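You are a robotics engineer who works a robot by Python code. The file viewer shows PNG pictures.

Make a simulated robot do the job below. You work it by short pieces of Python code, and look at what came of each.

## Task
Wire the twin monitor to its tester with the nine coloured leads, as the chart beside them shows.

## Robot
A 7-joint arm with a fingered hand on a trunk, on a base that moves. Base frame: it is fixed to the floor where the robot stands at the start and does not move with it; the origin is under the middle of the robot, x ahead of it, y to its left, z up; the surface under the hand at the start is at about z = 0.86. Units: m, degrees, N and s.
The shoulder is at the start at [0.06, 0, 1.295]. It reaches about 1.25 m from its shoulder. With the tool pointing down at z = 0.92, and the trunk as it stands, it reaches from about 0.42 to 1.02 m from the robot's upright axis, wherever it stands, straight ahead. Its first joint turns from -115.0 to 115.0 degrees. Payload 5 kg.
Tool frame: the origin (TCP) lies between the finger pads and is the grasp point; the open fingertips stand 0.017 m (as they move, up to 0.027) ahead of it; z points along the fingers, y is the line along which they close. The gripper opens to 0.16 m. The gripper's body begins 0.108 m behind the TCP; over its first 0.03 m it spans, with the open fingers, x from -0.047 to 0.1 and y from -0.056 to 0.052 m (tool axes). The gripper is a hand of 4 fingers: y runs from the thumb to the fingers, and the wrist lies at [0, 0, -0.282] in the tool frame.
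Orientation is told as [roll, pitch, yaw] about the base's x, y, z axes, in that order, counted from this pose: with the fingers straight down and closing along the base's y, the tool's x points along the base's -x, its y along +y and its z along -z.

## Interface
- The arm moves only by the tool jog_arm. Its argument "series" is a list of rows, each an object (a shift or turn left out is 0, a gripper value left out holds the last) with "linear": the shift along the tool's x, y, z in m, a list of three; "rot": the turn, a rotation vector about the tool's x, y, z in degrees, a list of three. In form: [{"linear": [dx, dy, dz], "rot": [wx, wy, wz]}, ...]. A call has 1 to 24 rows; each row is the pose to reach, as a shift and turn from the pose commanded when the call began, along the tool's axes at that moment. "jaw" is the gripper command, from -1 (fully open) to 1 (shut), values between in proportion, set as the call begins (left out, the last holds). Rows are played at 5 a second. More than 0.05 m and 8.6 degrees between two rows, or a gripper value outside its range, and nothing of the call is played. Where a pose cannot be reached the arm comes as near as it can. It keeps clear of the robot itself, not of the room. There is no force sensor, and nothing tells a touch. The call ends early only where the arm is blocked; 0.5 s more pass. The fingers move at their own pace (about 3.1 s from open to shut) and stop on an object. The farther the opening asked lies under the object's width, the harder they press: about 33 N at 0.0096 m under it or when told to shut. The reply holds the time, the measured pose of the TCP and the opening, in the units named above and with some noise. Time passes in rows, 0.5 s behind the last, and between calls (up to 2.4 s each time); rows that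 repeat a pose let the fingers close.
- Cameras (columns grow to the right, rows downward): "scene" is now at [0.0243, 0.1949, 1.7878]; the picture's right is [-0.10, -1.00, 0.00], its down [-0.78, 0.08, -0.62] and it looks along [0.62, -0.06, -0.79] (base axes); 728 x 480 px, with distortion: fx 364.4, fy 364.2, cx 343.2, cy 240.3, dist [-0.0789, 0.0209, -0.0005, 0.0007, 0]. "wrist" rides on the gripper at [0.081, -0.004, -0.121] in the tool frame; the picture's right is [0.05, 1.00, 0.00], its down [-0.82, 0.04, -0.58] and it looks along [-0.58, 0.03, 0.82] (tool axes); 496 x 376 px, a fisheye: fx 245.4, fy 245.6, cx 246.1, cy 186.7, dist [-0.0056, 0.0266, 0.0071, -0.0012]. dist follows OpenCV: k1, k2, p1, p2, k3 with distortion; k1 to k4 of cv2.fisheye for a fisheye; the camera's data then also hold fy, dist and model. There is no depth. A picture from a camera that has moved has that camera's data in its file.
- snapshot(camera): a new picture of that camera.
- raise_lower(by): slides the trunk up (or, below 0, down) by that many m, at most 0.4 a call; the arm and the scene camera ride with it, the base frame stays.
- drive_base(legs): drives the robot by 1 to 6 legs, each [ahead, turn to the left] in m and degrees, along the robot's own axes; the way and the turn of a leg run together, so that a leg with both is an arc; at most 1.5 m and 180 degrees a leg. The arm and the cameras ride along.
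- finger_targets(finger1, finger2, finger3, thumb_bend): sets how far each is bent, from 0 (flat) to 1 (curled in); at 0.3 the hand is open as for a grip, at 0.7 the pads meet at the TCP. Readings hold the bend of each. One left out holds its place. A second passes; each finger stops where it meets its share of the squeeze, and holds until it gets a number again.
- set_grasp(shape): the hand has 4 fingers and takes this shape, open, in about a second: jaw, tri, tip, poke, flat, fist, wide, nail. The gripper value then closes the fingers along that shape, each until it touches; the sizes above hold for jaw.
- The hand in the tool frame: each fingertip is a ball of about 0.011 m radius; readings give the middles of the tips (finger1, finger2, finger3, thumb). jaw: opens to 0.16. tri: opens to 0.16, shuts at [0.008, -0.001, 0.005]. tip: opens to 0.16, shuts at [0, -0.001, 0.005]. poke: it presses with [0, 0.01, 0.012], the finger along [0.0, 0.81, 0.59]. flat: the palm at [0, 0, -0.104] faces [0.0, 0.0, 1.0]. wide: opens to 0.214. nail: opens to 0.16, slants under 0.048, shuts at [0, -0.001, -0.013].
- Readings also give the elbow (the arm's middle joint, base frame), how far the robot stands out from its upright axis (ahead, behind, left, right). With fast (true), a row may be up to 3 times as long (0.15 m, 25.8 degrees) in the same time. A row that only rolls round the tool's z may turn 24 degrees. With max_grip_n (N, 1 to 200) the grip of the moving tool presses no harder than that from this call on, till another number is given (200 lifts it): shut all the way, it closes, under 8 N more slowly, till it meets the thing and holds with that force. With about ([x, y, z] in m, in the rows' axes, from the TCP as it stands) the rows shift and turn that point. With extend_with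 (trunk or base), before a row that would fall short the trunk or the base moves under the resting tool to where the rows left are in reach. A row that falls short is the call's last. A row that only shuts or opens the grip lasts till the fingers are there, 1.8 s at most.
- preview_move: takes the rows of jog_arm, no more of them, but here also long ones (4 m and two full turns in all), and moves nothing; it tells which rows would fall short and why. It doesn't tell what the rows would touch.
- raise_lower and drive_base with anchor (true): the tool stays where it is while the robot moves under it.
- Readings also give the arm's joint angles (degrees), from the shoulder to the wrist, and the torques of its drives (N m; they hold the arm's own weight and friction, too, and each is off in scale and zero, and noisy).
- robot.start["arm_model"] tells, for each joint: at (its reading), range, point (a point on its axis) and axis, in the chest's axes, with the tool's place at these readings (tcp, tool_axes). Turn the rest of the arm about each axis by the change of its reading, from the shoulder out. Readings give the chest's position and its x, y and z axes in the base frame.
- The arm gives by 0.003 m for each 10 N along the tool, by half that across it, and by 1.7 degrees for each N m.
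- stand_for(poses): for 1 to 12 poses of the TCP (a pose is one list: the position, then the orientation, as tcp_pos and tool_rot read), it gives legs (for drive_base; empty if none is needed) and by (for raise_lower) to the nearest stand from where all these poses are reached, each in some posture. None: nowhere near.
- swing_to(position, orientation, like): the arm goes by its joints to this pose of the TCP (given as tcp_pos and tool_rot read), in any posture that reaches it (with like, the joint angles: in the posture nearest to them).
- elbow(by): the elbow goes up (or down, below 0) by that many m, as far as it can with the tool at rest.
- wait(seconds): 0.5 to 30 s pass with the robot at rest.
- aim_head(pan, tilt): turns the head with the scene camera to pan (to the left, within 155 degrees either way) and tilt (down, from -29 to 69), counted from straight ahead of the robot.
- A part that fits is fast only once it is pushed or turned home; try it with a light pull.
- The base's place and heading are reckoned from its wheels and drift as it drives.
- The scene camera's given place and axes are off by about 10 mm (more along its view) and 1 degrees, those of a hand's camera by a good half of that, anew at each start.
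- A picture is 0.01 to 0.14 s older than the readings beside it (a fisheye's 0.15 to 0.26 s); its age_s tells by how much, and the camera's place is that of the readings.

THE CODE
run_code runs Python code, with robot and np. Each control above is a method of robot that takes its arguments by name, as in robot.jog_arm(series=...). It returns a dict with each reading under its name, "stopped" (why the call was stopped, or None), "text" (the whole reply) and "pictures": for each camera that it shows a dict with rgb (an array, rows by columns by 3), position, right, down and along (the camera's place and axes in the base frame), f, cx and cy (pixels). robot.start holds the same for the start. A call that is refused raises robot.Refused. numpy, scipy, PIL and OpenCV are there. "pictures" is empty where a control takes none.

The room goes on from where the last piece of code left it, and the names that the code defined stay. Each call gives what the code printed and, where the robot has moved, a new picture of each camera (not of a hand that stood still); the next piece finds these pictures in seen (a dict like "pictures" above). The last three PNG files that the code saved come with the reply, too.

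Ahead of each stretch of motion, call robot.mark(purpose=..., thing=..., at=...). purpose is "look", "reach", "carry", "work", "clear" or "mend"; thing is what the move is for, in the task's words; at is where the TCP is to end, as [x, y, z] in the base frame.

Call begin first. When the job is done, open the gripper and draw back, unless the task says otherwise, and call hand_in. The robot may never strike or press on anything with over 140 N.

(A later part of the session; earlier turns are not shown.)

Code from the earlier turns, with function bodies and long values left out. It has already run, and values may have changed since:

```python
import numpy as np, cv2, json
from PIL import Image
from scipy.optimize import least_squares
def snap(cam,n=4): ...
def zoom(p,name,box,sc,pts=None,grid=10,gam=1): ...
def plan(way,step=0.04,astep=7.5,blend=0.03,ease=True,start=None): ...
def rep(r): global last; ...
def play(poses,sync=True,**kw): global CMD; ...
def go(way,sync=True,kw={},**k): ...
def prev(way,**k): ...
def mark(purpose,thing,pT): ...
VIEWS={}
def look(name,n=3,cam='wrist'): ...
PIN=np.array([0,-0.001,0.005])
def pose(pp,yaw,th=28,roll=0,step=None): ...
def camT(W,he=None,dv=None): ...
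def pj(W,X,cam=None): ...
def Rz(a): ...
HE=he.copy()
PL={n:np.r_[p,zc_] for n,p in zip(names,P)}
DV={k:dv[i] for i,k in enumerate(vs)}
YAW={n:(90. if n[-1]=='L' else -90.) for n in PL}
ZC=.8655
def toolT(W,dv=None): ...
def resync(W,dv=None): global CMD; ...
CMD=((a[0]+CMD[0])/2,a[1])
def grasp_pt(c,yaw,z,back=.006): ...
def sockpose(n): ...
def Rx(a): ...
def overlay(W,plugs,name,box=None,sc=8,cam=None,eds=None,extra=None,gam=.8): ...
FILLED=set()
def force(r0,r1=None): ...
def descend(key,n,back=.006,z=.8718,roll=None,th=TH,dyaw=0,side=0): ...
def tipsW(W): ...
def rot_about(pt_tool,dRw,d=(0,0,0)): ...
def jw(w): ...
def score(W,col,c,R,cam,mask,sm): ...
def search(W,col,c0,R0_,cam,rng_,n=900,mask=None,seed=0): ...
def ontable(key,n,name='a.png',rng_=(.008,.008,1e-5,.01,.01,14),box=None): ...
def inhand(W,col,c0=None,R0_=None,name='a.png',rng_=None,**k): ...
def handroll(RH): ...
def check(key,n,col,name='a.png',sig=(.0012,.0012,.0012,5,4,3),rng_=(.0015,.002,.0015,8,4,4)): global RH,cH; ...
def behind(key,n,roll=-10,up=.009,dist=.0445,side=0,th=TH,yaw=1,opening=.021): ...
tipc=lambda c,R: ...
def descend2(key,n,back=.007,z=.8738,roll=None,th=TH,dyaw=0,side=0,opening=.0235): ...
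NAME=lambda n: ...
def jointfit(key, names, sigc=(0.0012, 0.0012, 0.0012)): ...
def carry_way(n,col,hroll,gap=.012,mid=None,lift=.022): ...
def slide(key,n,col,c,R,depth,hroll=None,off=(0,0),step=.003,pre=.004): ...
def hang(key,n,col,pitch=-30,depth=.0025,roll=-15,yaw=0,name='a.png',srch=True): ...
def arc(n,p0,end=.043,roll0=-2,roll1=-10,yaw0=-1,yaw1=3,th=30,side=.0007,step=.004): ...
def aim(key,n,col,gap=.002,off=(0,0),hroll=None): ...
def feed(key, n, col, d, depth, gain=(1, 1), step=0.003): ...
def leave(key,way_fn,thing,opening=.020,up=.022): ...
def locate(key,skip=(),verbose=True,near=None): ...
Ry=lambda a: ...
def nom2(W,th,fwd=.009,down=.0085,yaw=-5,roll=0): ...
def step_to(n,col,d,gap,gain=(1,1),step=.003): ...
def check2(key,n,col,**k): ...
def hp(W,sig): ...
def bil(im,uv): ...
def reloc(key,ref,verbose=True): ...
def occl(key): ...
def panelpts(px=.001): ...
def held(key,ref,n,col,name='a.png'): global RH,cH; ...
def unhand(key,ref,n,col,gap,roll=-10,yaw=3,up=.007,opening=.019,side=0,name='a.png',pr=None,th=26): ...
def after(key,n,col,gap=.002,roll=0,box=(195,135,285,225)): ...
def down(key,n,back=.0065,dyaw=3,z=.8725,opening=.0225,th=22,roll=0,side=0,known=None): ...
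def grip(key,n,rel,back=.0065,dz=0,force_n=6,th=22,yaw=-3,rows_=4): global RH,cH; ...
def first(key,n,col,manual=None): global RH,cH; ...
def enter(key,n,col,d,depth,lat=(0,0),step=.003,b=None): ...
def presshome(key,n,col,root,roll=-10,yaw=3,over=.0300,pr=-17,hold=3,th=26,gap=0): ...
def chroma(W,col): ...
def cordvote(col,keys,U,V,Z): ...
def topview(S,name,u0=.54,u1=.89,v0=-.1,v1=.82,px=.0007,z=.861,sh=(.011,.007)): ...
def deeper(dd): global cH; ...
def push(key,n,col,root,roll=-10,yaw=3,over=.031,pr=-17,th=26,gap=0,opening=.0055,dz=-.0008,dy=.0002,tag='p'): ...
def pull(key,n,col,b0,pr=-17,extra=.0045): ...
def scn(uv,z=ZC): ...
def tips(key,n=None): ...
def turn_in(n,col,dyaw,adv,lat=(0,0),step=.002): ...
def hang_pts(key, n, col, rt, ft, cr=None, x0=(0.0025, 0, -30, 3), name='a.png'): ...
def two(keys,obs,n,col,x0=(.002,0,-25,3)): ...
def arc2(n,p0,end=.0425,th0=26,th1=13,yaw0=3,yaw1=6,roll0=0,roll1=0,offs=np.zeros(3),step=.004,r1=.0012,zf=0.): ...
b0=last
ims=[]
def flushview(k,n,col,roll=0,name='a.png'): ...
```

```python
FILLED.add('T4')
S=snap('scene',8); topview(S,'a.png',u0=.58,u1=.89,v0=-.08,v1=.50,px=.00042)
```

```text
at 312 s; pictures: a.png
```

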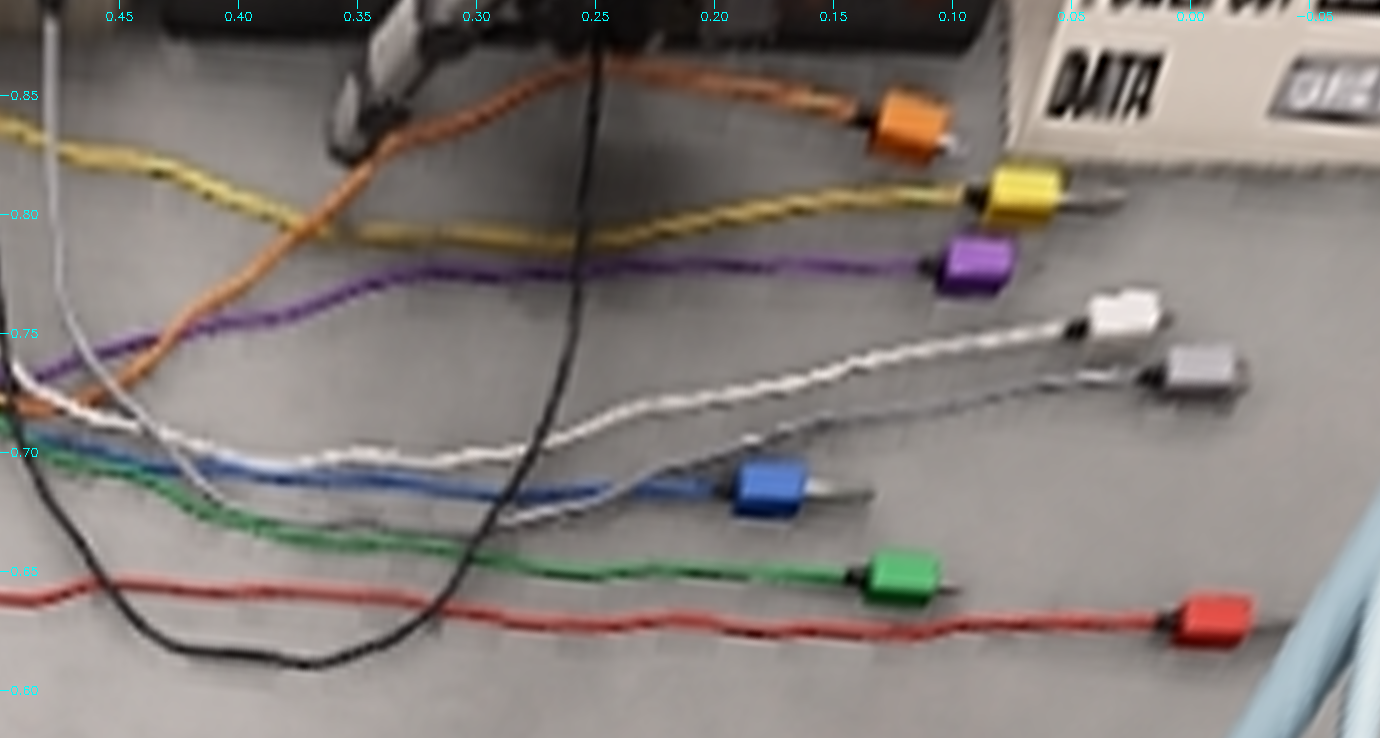

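```python
HP=np.array([[.03,.124,-.015],[-.03,.124,-.015],[.03,.097,.005],[-.03,.097,.005],[-.03,.095,-.045],[-.03,.06,-.08],[0,-.066,-.04],[-.038,.045,-.11],[-.038,-.045,-.11],[0,.02,.006],[0,-.022,.005]])
def clear(po,flat=True):
    out=[]
    for p,R in po:
        X=p+HP@R.T; X=X if not flat else X[[0,1,4,5,6,7,8,9,10]]
        lim=np.where(X[:,1]>.09,.870,.825+(X[:,2]-.86)*.2); out.append(((lim-X[:,0]-.012).min(),(X[:,2]-.011).min()))
    out=np.array(out); print('panel clearance mm',(out[:,0]*1000).round().astype(int),'\nlowest',out[:,1].round(3))
PL['blueR']=np.array([.684,.178,ZC]); YAW['blueR']=-92.
WAY=[pose([.78,.25,.95],-8,16,0),pose([.712,.185,.935],-60,19,0),pose([.684,.153,.892],-88,19,0,step=.02)]
w=[(CMD[0]+[-.001,0,.022],CMD[1],.012)]+WAY; clear(plan(w)); prev(w)
```

```text
panel clearance mm [13 14 22 30 34 32 27 24 22 22 23 26 29 33 39 46 48] 
lowest [0.903 0.912 0.923 0.931 0.936 0.936 0.934 0.931 0.929 0.927 0.925 0.922 0.914 0.903 0.893 0.883 0.88 ]
17 rows
every row is in reach
fingertips at the last pose, as now bent (base frame): [[0.784, -0.167, 0.884], [0.693, -0.159, 0.893], [0.765, -0.22, 0.906], [0.671, -0.148, 0.895]]
at 312 s; pictures: scene, wrist
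```

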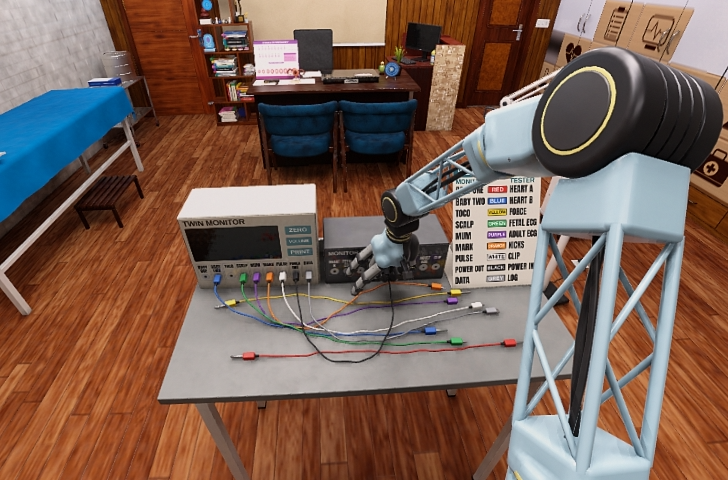

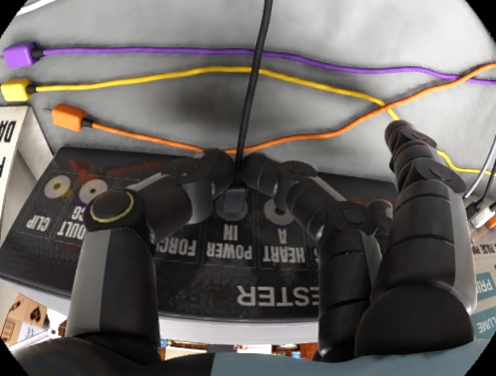

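```python
r=leave('kr11q',WAY,'blue lead, tester plug',opening=.012)
look('br1'); c,R=ontable('br1','blueR',rng_=(.012,.012,1e-5,.01,.01,10),box=(160,40,330,215))
```

```text
18 rows
t 316.0 T [0.6857 0.1569 0.899 ] q [-4.1, 24.0, -4.2, 121.5, -28.9, 37.5, 22.3] bend [0.0, 0.67, 0.02, 0.67] stop None []
   err mm [0.7185 2.204  2.2724] deg 0.31
fit blue n 61 res 0.11 d mm [ 0.2  0.1 -0.1] deg [ 0.2 -0.4 -0.9] tip sd [0.3 0.3 0.6]
   blueR [0.6812 0.1748 0.8648] -92.1 pinch [0.6844 0.1565 0.8932] tool-CMD [0.4 3.5 1.2] 0.4
at 316 s; pictures: scene, wrist, a.png
```

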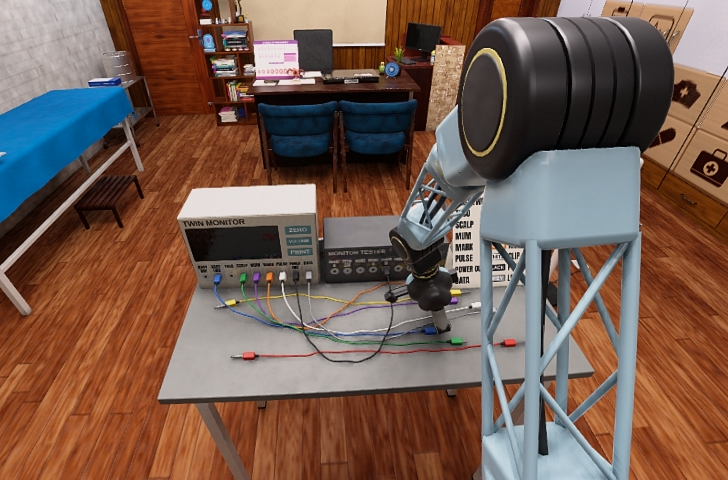

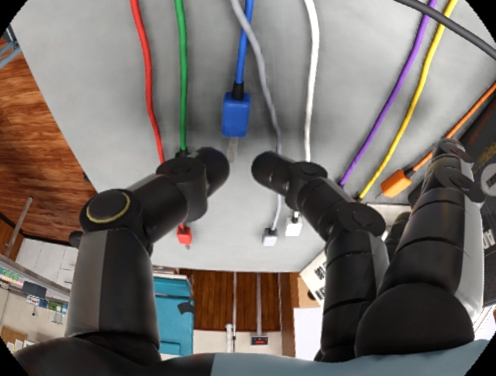

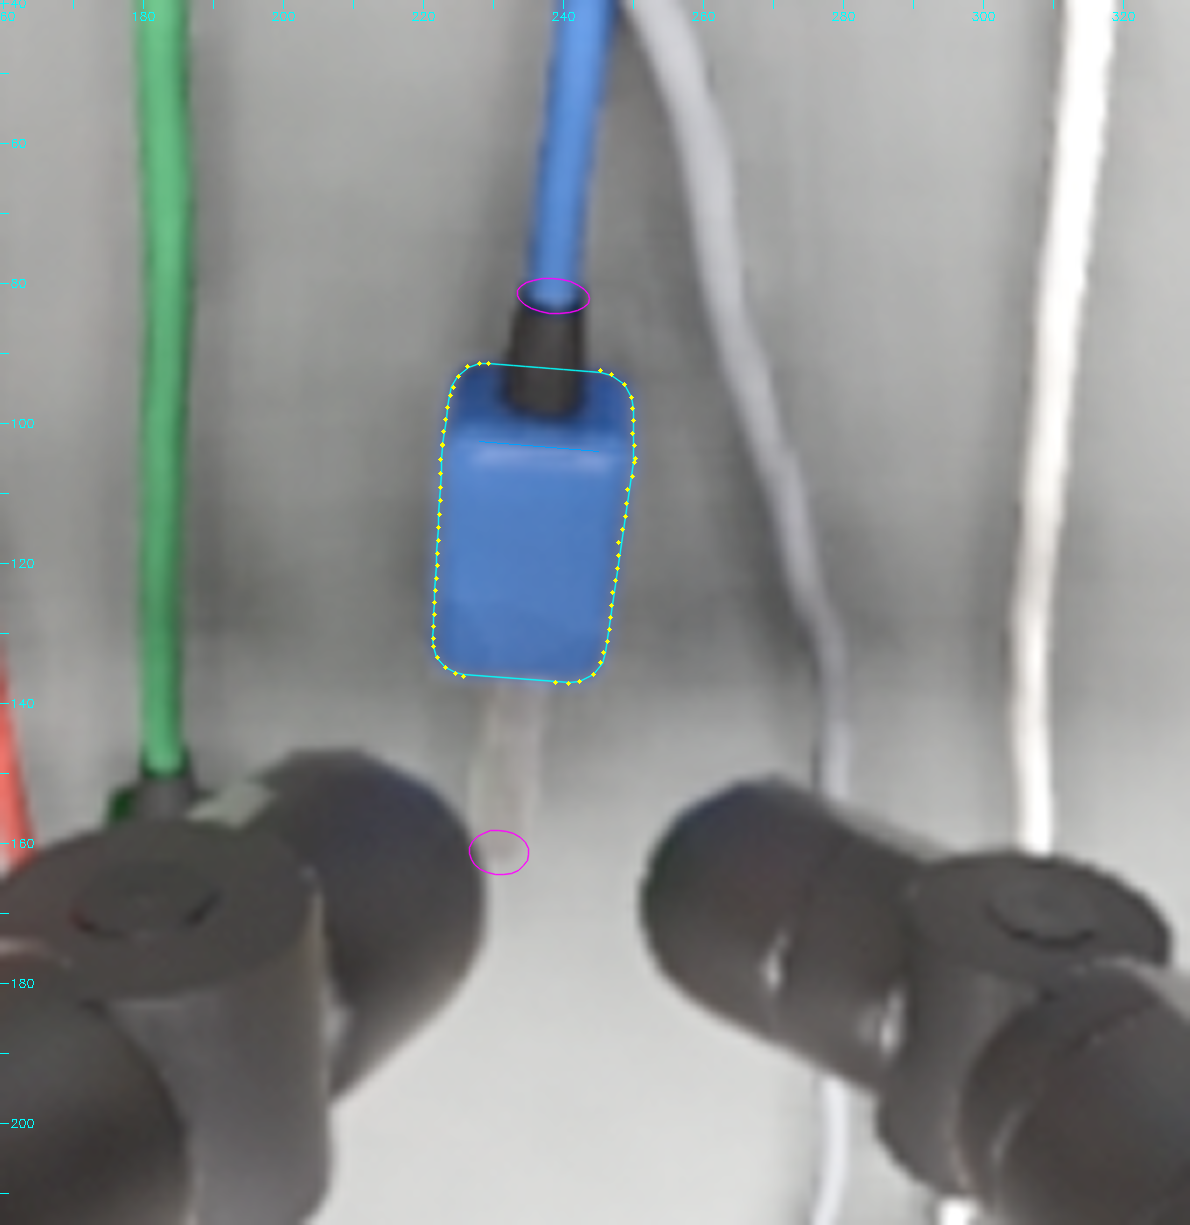

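```python
def tab(key,pts,z=.860): 
    W=VIEWS[key]; cam=camT(W,HE,DV[key]); out=[]
    for q in pts:
        f=lambda x:pj(W,np.r_[x,z],cam)[0]-q
        a=toolT(W,DV[key]); out.append(np.r_[least_squares(f,a[0][:2],x_scale=.01).x,z])
    return np.array(out)
def relp(n,X): return ((Rz(YAW[n]).T@(X-PL[n]).T).T*1000).round(1)
print('grey',relp('blueR',tab('br1',[(258,57),(263,80),(268,100),(274,122),(278,135),(278.5,150),(278,195)])))
print('green',relp('blueR',tab('br1',[(183,80),(183,110),(182.5,130),(183,148)])))
print('white',relp('blueR',tab('br1',[(311,90),(307,130),(307,160)])))
print(relp('blueR',np.array([PL['greenR']])))
```

```text
grey [[-38.5   9.1  -4.8]
 [-24.1  14.   -4.8]
 [-10.2  19.2  -4.8]
 [  6.8  26.2  -4.8]
 [ 18.1  31.2  -4.8]
 [ 33.   34.6  -4.8]
 [ 92.4  47.   -4.8]]
green [[-20.4 -32.6  -4.8]
 [  2.3 -33.9  -4.8]
 [ 19.9 -35.6  -4.8]
 [ 38.1 -36.7  -4.8]]
white [[-21.8  43.8  -4.8]
 [ 10.5  50.4  -4.8]
 [ 41.   59.6  -4.8]]
[[ 58.2 -30.2   1.3]]
at 316 s; pictures: none, as the robot has not moved
```

```python
def down_slide(key,n,land,back=.0065,dyaw=3,z=.872,opening=.021,th=19,side=0,lside=None,open0=None):
    resync(VIEWS[key],DV[key]); yw=YAW[n]+dyaw; L=Rz(YAW[n])[:,1]; g=grasp_pt(PL[n],YAW[n],z,back)+side*L; l=grasp_pt(PL[n],YAW[n],z+.0012,-land)+(side if lside is None else lside)*L; b=last
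    mark('reach',NAME(n),pose(g,yw,th)[0])
    po=plan([pose(l+[0,0,.007],yw,th,step=.008),pose(l,yw,th,step=.004)],ease=False)
    p2=plan([pose(l*.8+g*.2+[0,0,-.0005],yw,th,step=.005),pose(g,yw,th,step=.007)],ease=False,start=po[-1])
    if open0 is None: play(po+p2,sync=False,jaw=jw(opening))
    else: play(po,sync=False,jaw=jw(open0)); force(b); play([po[-1]]+p2,sync=False,jaw=jw(opening))
    force(b)
    k=key+'d'; W=look(k); DV[k]=np.zeros(6); c,R=ontable(k,n,rng_=(.004,.004,1e-5,.01,.01,5)); a=toolT(W,DV[k])
    rel=Rz(YAW[n]).T@(c-a[0]-a[1]@PIN); print('   plug from pinch (fwd,left,up)',(rel*1000).round(1),'bend',last['bend']); return rel
rel=down_slide('br1','blueR',.023)
```

```text
t 318.3 T [0.681  0.1806 0.8788] q [-7.3, 26.2, -4.7, 121.5, -29.4, 37.4, 26.5] bend [0.0, 0.65, 0.02, 0.65] stop None []
   err mm [-1.4625 -2.4044  2.0724] deg 0.72
   force on hand (u,v,z) N [-1.5 -3.1  7.2]
fit blue n 59 res 0.14 d mm [-0.6 -0.   0.9] deg [-0.9 -1.2  0.2] tip sd [0.5 0.2 0.5]
   blueR [0.6813 0.1749 0.8657] -92.0 pinch [0.6811 0.1793 0.8748] tool-CMD [-0.4 -2.   2.8] 0.67
   plug from pinch (fwd,left,up) [ 4.4  0.4 -9.1] bend [0.0, 0.65, 0.02, 0.65]
at 318 s; pictures: scene, wrist, a.png
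```

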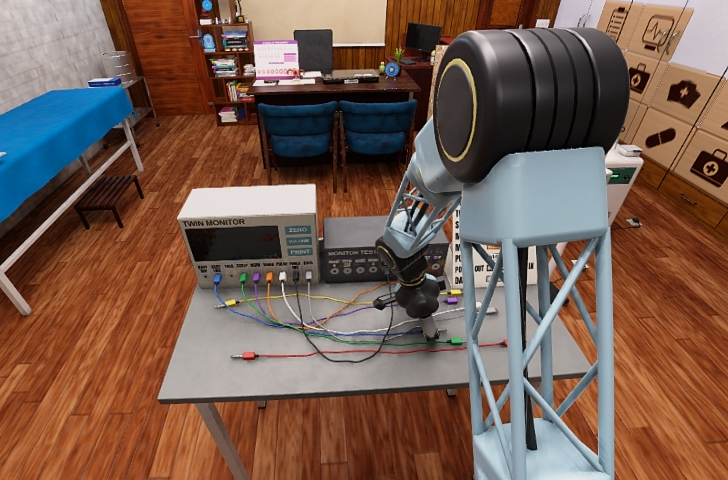

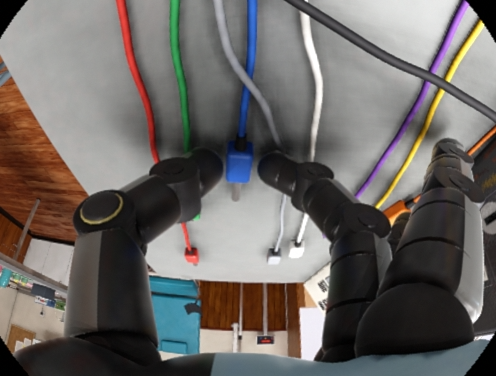

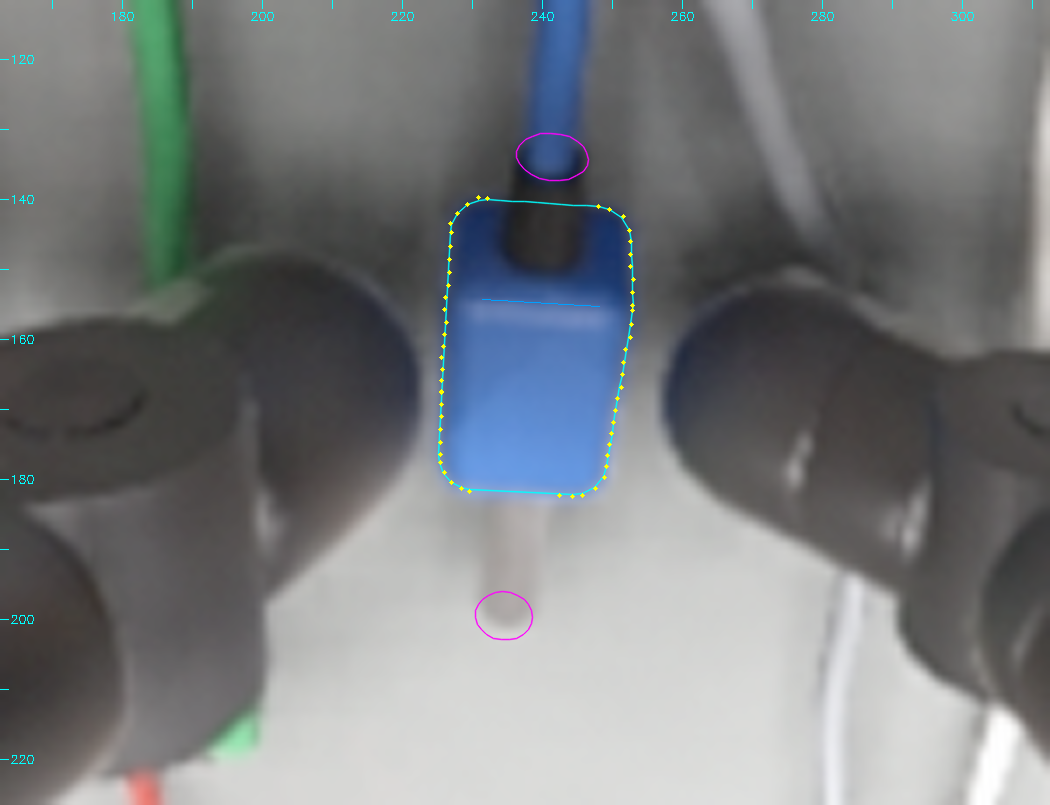

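```python
grip('br2','blueR',rel,back=.0065,dz=0,th=19,yaw=-2.5)
```

```text
t 319.6 T [0.6811 0.1826 0.8803] q [-7.5, 26.1, -4.5, 121.6, -29.2, 37.6, 26.6] bend [0.13, 0.68, 0.13, 0.67] stop None []
   err mm [-1.8167 -2.4444  3.5724] deg 0.77
   force on hand (u,v,z) N [-3.   0.2  2.4]
fit blue n 31 res 0.07 d mm [-1.7  0.4  0.2] deg [ 0.8 -0.  -0.7] tip sd [0.8 0.5 0.6]
  centre from pinch (plug axes) mm [ 5.1  1.4 -8.4] rpy in hand [  1.5 -11.   -3.3] tip dist 35.6
at 320 s; pictures: scene, wrist, a.png
```

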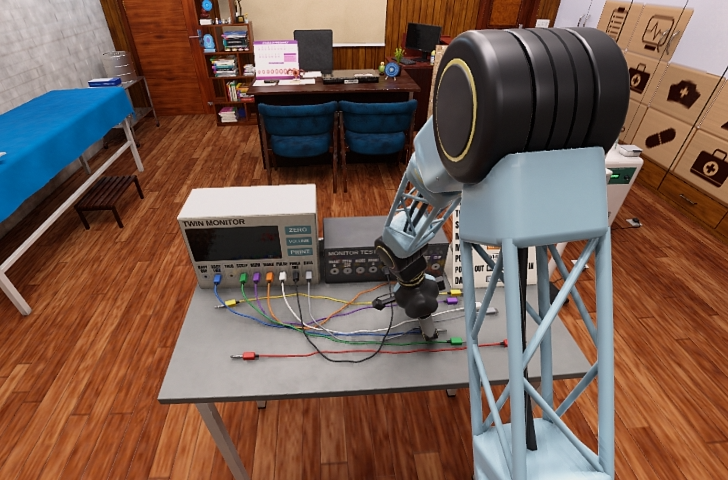

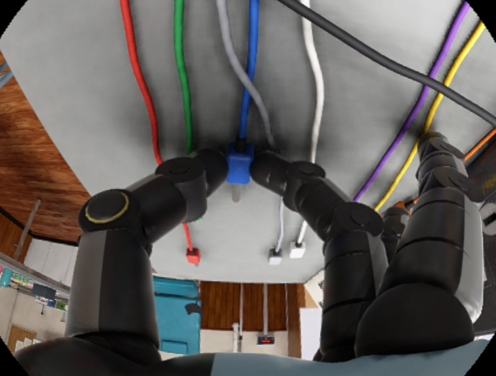

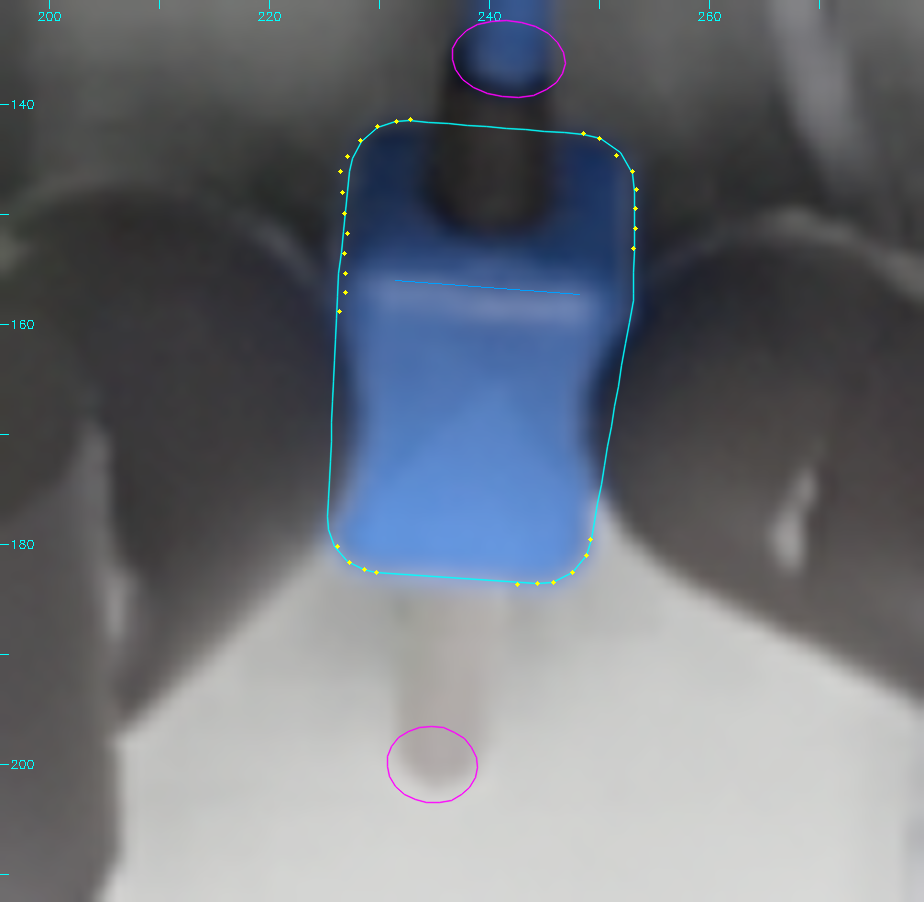

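```python
way=carry_way('T0','blue',4,gap=.006,lift=.03,mid=[(np.array([.668,.255,.95]),-58),(np.array([.70,.365,.955]),-18),(np.array([.77,.402,.935]),1)])
clear(plan(way)); prev(way)
mark('carry','blue lead, tester plug',way[-1][0]); go(way,sync=False)
d,e=first('br3','T0','blue'); tips('br3','T0')
```

```text
panel clearance mm [51 51 51 51 51 54 58 65 71 74 77 82 89 94 89 78 65 47 35 27 25] 
lowest [0.862 0.866 0.872 0.882 0.893 0.905 0.917 0.928 0.937 0.939 0.94  0.941 0.942 0.942 0.937 0.93  0.922 0.913 0.908 0.907 0.906]
21 rows
every row is in reach
fingertips at the last pose, as now bent (base frame): [[0.924, 0.127, 0.926], [0.917, 0.026, 0.918], [0.976, 0.103, 0.944], [0.902, -0.006, 0.917]]
t 324.3 T [0.8145 0.4024 0.9226] q [8.0, 29.1, 26.0, 112.3, -29.2, 23.9, -53.6] bend [0.17, 0.67, 0.17, 0.67] stop None []
   err mm [-0.9089 -1.5735 -1.3612] deg 0.39
locate ['T0', 'T5', 'T6'] dv [-0.1  0.   0.1  0.5 -0.1 -0.4] res px 0.02
fit blue n 37 res 0.15 d mm [ 1.5 -0.5 -0.6] deg [ 1.2 -0.9 -0.2] tip sd [0.6 0.4 0.6]
  centre from pinch (plug axes) mm [ 5.7  1.8 -9.4] rpy in hand [  1.  -13.5  -1.2] tip dist 35.6
tip - socket (in,left,up) mm [-5.3  0.8 -2. ] roll,pitch,yaw [ 5.4 -2.2  1.8] body gap 35.3
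   tool-CMD [-0.2 -1.2 -3. ]
tips T [[0.7825, 0.5097, 0.9227], [0.8159, 0.4192, 0.917], [0.8384, 0.5095, 0.9412], [0.8172, 0.3836, 0.9152]] hand ypr [  7.  -48.7  -2.6]
ball surface to panel mm [79.3 45.1 23.4 43.3]
at 324 s; pictures: scene, wrist, a.png
```

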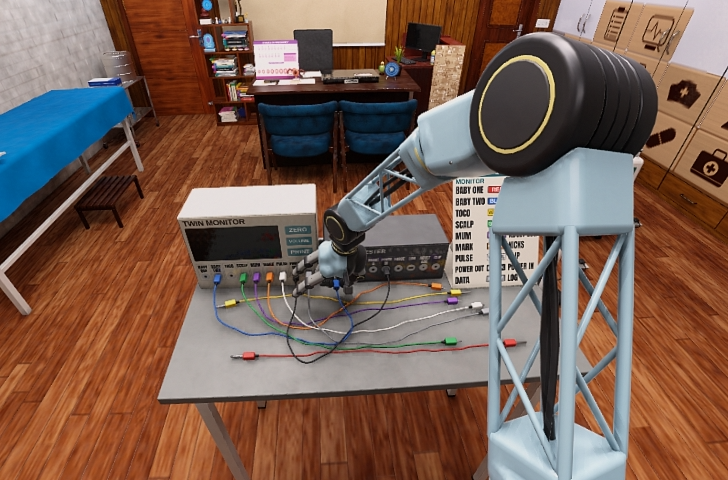

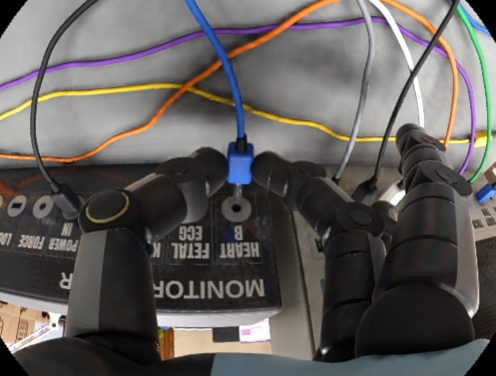

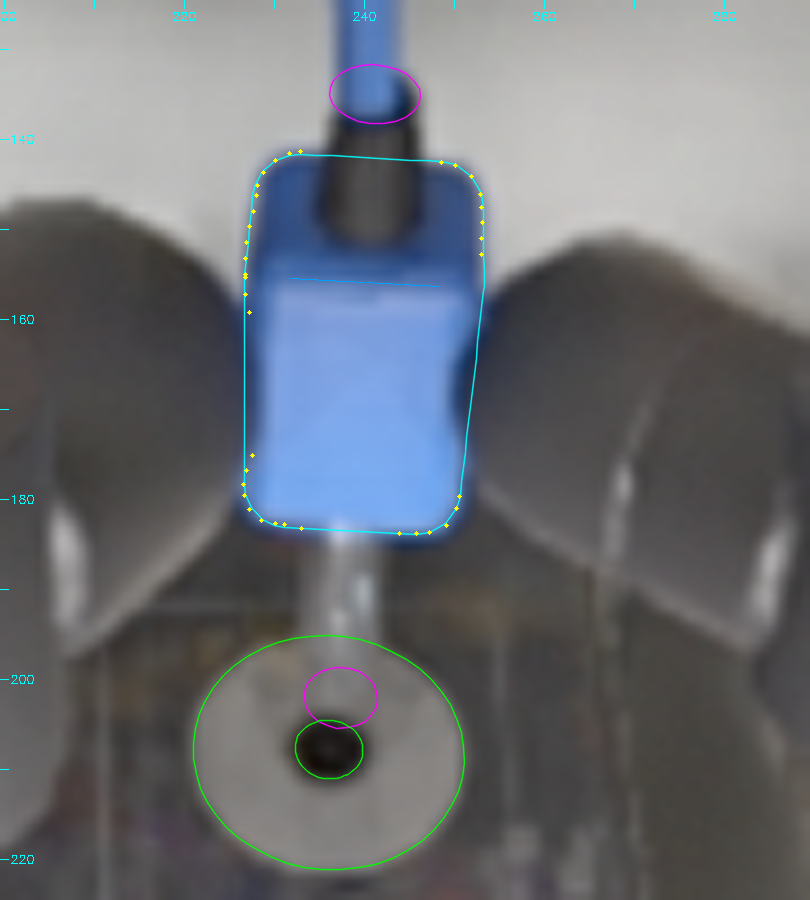

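```python
aim('br3','T0','blue',gap=.0015)
d,e=held('br4','br3','T0','blue')
```

```text
t 325.9 T [0.8176 0.4024 0.9255] q [8.0, 29.9, 26.7, 109.9, -27.6, 28.0, -53.5] bend [0.15, 0.67, 0.15, 0.67] stop None []
   err mm [-1.9269 -1.1164  0.4952] deg 0.36
   force on hand (u,v,z) N [ 0.5 -1.1  0.4]
reloc br4 on br3 n 2500 corr 0.96 dv [ 1.8  0.4 -0.7 -3.1  1.2  1.6]
fit blue n 36 res 0.09 d mm [ 0.   0.2 -0.2] deg [ 1.8 -0.   0.1] tip sd [0.5 0.3 0.6]
  centre from pinch (plug axes) mm [ 5.8  1.6 -9.6] rpy in hand [  2.7 -13.5  -1.1] tip dist 35.6
tip - socket (in,left,up) mm [-1.5  0.8 -0.5] roll,pitch,yaw [ 6.9 -0.   0.3] body gap 31.5
   tool-CMD [ 0.   0.4 -0.3]
at 326 s; pictures: scene, wrist, a.png
```

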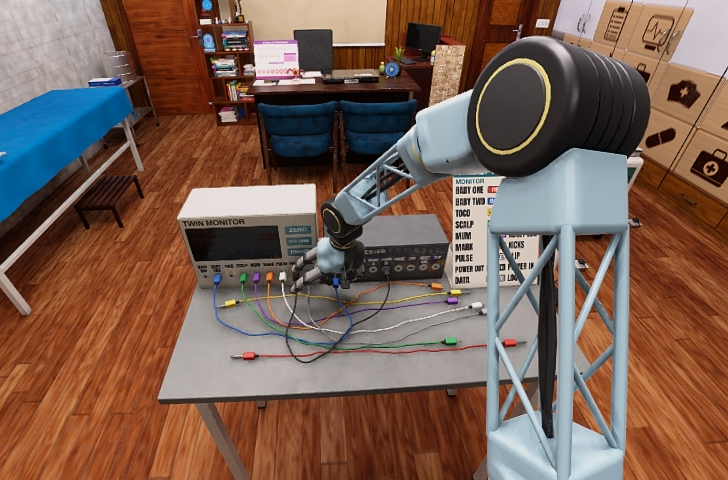

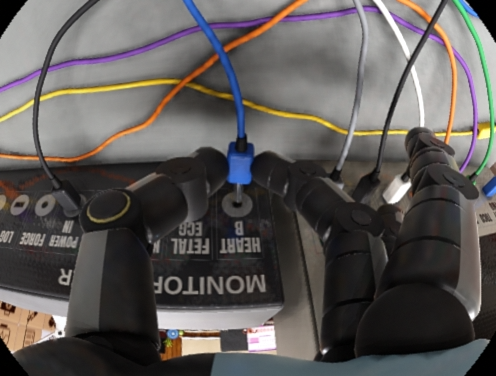

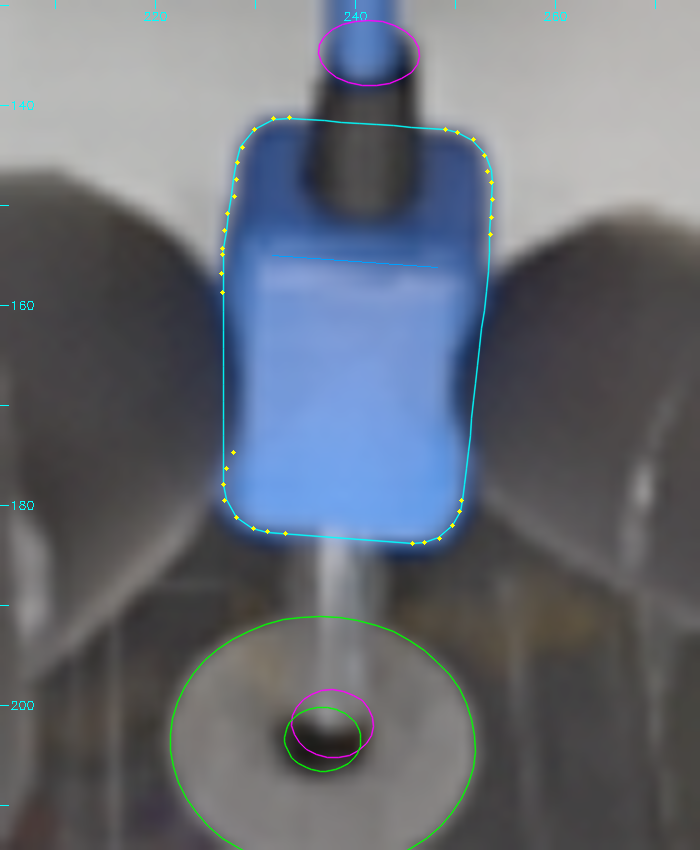

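```python
b0,d,e=enter('br5','T0','blue',d,.004,lat=(-.0006,.0010))
```

```text
t 326.9 T [0.8254 0.4014 0.9281] q [8.2, 30.4, 26.8, 108.8, -27.5, 28.5, -54.0] bend [0.15, 0.67, 0.15, 0.67] stop None []
   err mm [ 0.3842 -1.4151  2.0952] deg 0.28
   force on hand (u,v,z) N [ 0.7  1.8 -2.3]
reloc br5 on br3 n 2500 corr 0.96 dv [-0.7  0.4 -1.3 -1.   1.6  1.3]
fit blue n 36 res 0.11 d mm [ 0.1  0.1 -0. ] deg [ 0.7 -0.6  0.8] tip sd [0.5 0.3 0.6]
  centre from pinch (plug axes) mm [ 5.8  1.5 -9.7] rpy in hand [  3.3 -14.2  -0.3] tip dist 35.6
tip - socket (in,left,up) mm [ 4.7 -0.2  0.1] roll,pitch,yaw [ 7.6 -0.6  1. ] body gap 25.3
   tool-CMD [ 0.7 -0.7 -1.1]
at 327 s; pictures: scene, wrist, a.png
```

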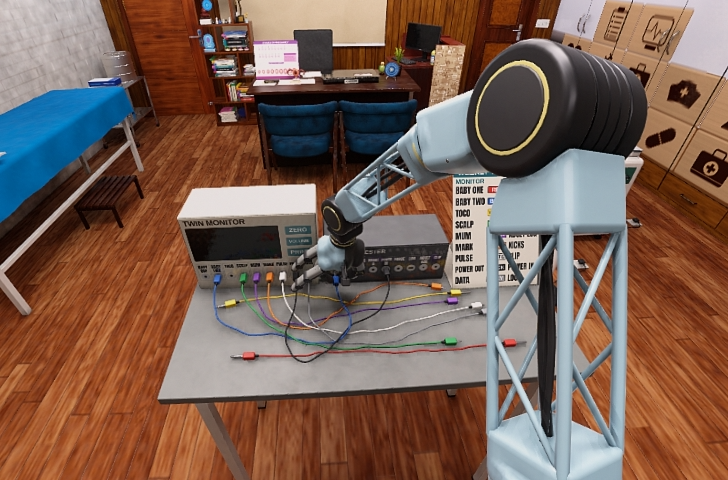

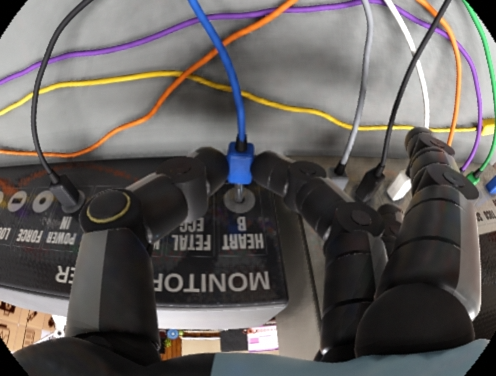

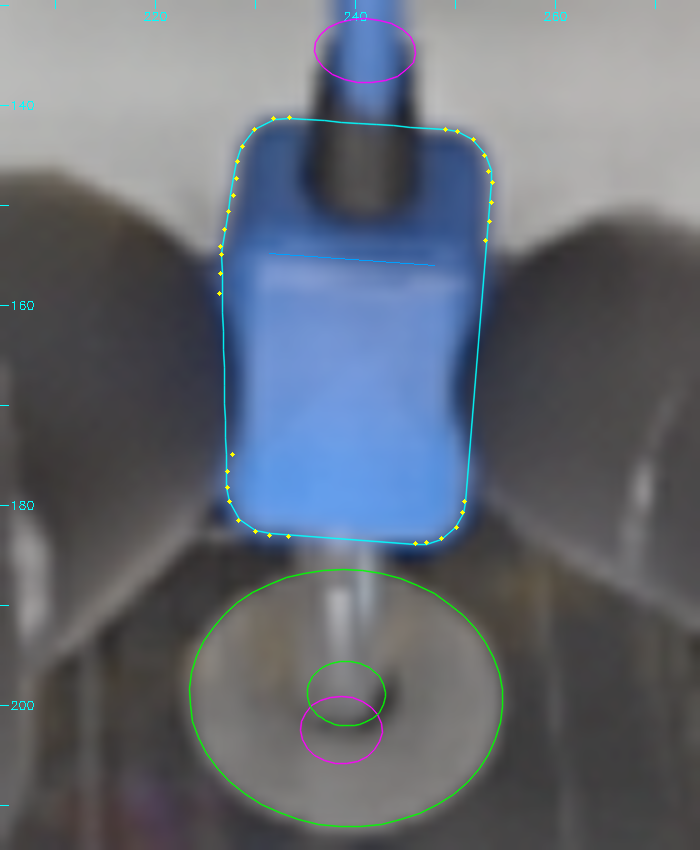

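```python
_,d,e=enter('br6','T0','blue',d,.012,lat=(.0002,0),step=.004,b=b0); tips('br6','T0')
```

```text
t 327.6 T [0.8324 0.4012 0.9269] q [8.3, 31.0, 26.8, 107.9, -27.4, 29.0, -54.4] bend [0.15, 0.67, 0.15, 0.67] stop None []
   err mm [ 0.0502 -1.7663  0.8952] deg 0.29
   force on hand (u,v,z) N [-1.9  1.8 -0.4]
reloc br6 on br3 n 2500 corr 0.96 dv [-0.5  0.7 -0.8  0.2 -0.2  2. ]
fit blue n 35 res 0.09 d mm [ 0.1  0.1 -0.2] deg [0.3 0.8 0.2] tip sd [0.5 0.4 0.6]
  centre from pinch (plug axes) mm [ 6.   1.6 -9.9] rpy in hand [  3.5 -13.4  -0. ] tip dist 35.6
tip - socket (in,left,up) mm [11.4  0.2 -0.1] roll,pitch,yaw [7.9 0.1 1.4] body gap 18.6
   tool-CMD [ 0.  -0.9 -0.6]
tips T [[0.8009, 0.5121, 0.9291], [0.8332, 0.4185, 0.9214], [0.8585, 0.5106, 0.9452], [0.8335, 0.3829, 0.9197]] hand ypr [  6.4 -46.4  -3.8]
ball surface to panel mm [60.9 27.7  3.3 27.1]
at 328 s; pictures: scene, wrist, a.png
```

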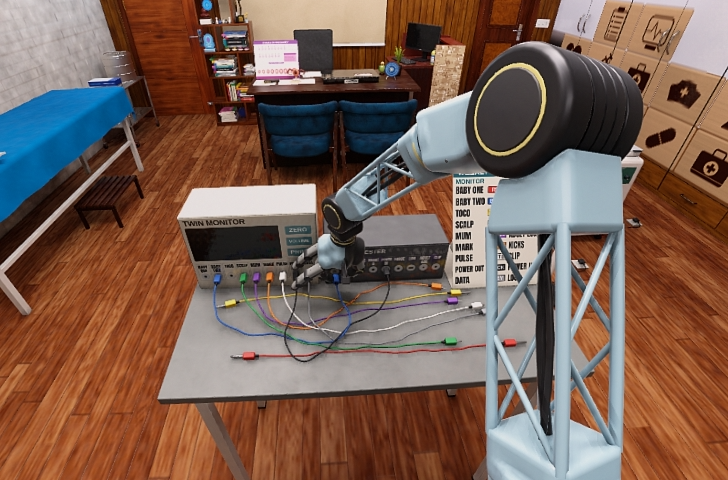

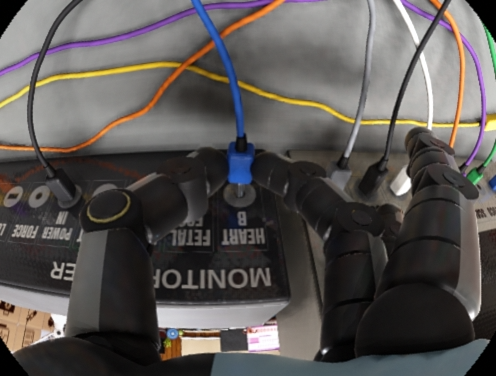

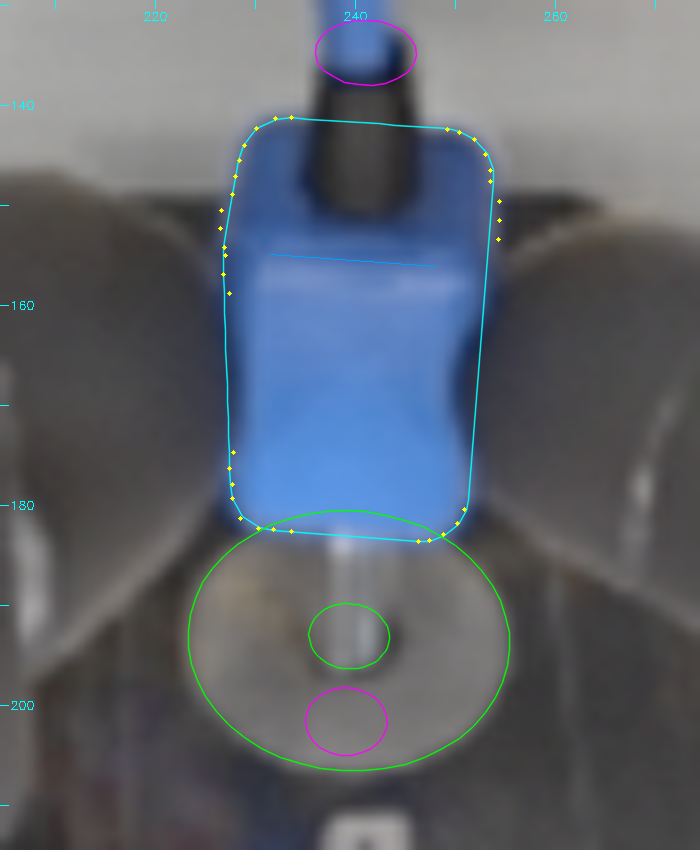

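```python
xh,root=unhand('br6','br3','T0','blue',.0186,roll=5,yaw=2,up=.001,pr=5,th=24)
```

```text
t 330.3 T [0.8097 0.4027 0.9188] q [1.8, 26.9, 18.8, 116.6, -34.3, 15.5, -46.1] bend [0.02, 0.65, 0.02, 0.66] stop None []
   err mm [-0.9228 -1.8492  1.7979] deg 0.24
reloc br6u on br3 n 2500 corr 0.94 dv [ 1.3  0.5 -1.5 -2.   5.6  2.3]
pinch-socket [-57.6  -1.5   0.6] tool-CMD [ 1.5 -1.2 -0.8]
  hang: pin in 7.0 mm, roll 7.0 pitch 0.7 yaw 1.7 off [-0.2  0.6] cord root - socket [-59.8  -1.4   1.3] n 54
at 330 s; pictures: scene, wrist, a.png
```

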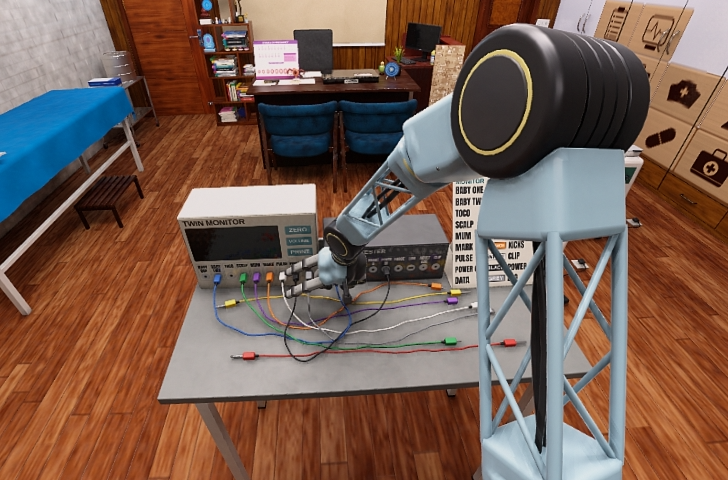

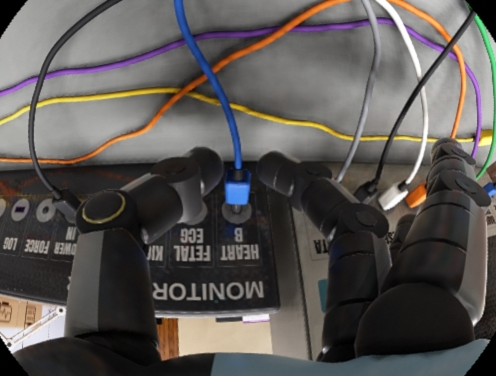

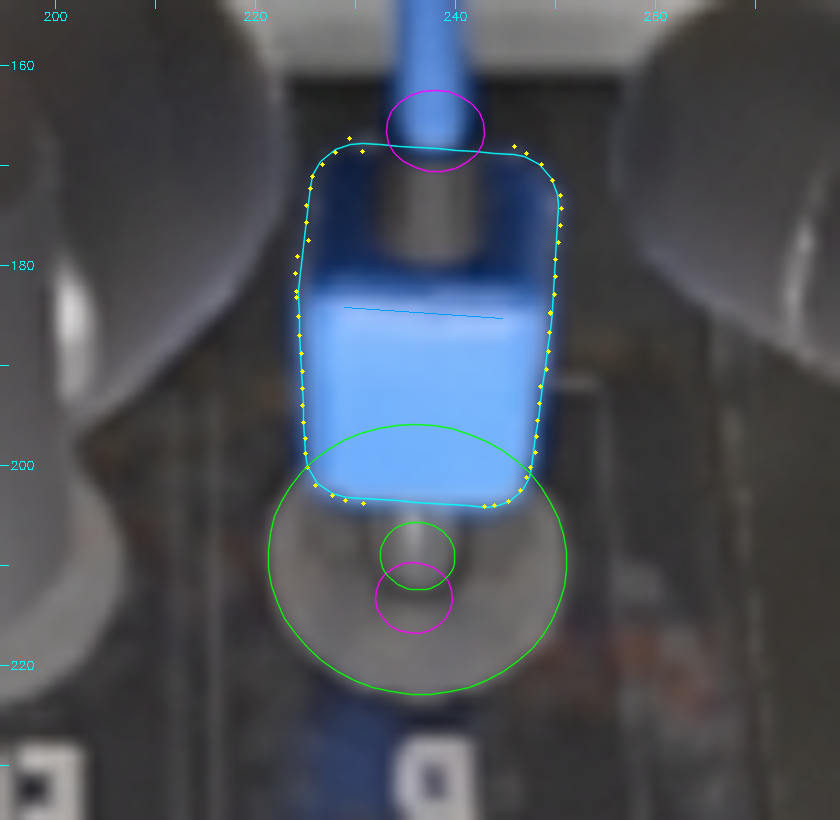

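```python
xh,root=hang_pts('br6u','T0','blue',(237,183.0),(236.3,203.9),(238,167.7),x0=(.011,6,-3,1.5),name='b.png')
b0=push('br6u','T0','blue',root,roll=5,yaw=2,pr=6,th=24,over=.030,dz=-.0005,dy=0); tips('br6up','T0')
```

```text
hang: pin in 10.4 mm, roll 6.1 pitch -2.4 yaw 1.7 off [ 0.  -0.1] cord root - socket [-56.4  -1.1  -2.4] res [ 0.1  0.1 -0.1  0.1 -0.2  0.   0.1  0.   0.  -0.1 -0.1 -0.3]
t 333.6 T [0.8354 0.4037 0.9174] q [2.8, 29.3, 19.9, 112.7, -33.7, 17.7, -47.7] bend [0.23, 0.69, 0.16, 0.68] stop None []
   err mm [-4.3306 -1.9655  1.7167] deg 0.27
   force on hand (u,v,z) N [-11.4  -4.7  -0.9]
   tool-CMD [-3.  -0.8  0.5] pinch-socket [-33.    0.    0.6] tips 28.1
   br6up front face (in,left,up) [0.7 0.5 0.1] rpy [-5.7  0.1 -1.2]
tips T [[0.8074, 0.5038, 0.9096], [0.8389, 0.4167, 0.9118], [0.8596, 0.5115, 0.9378], [0.839, 0.3885, 0.9117]] hand ypr [  8.  -53.5  -4.4]
ball surface to panel mm [54.3 22.   2.2 21.6]
at 334 s; pictures: scene, wrist, b.png, a.png
```

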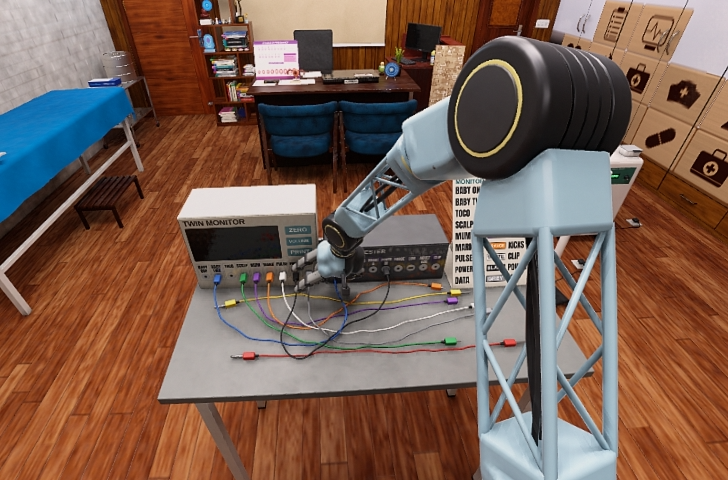

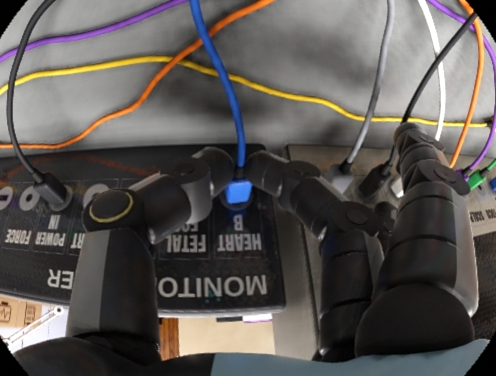

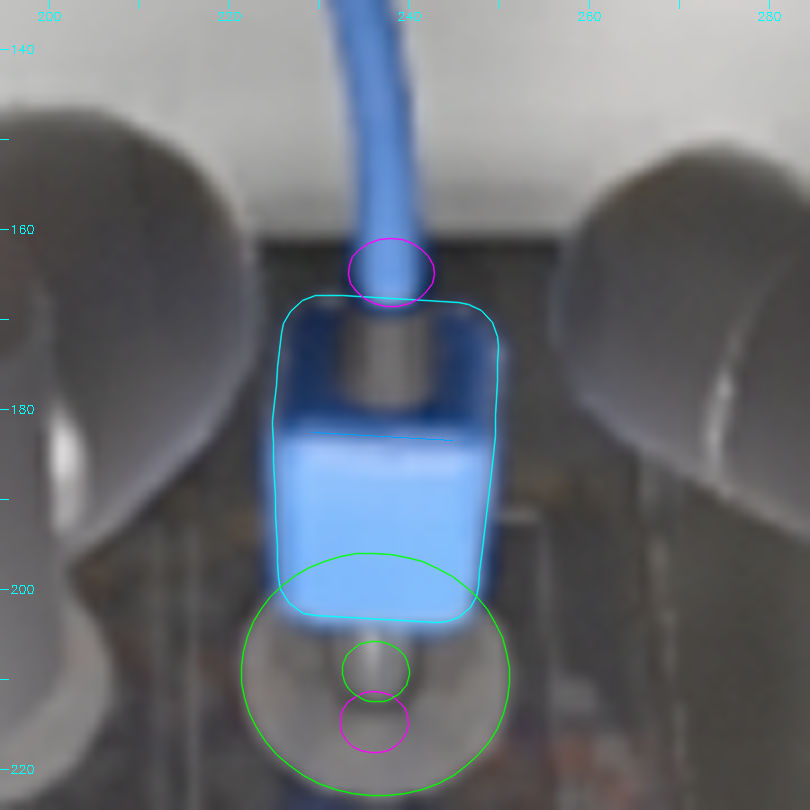

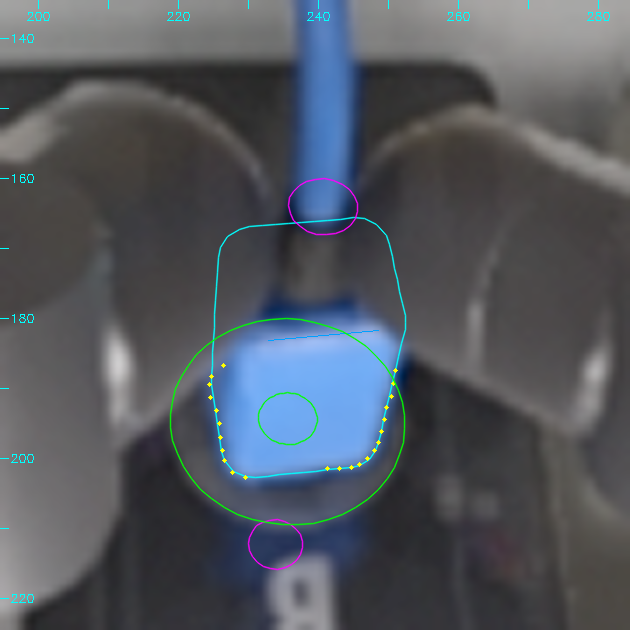

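```python
F=pull('br6up','T0','blue',b0,pr=-5,extra=.006)
S=snap('scene',8); topview(S,'b.png')
```

```text
t 334.9 T [0.8314 0.4056 0.9181] q [2.3, 28.7, 19.4, 113.6, -34.0, 16.9, -47.1] bend [0.22, 0.7, 0.22, 0.68] stop None []
   err mm [ 0.5969 -0.0119  2.4167] deg 0.19
   force on hand (u,v,z) N [ 5.8  0.8 -2.9]
   tool-CMD [ 2.2 -0.5  1. ] pinch-socket [-36.8   0.3   1.1] tips 24.0
   br6upq front face (in,left,up) [0.8 0.1 0. ] rpy [-7.4 -0.1 -1.5]
at 335 s; pictures: scene, wrist, a.png, b.png
```

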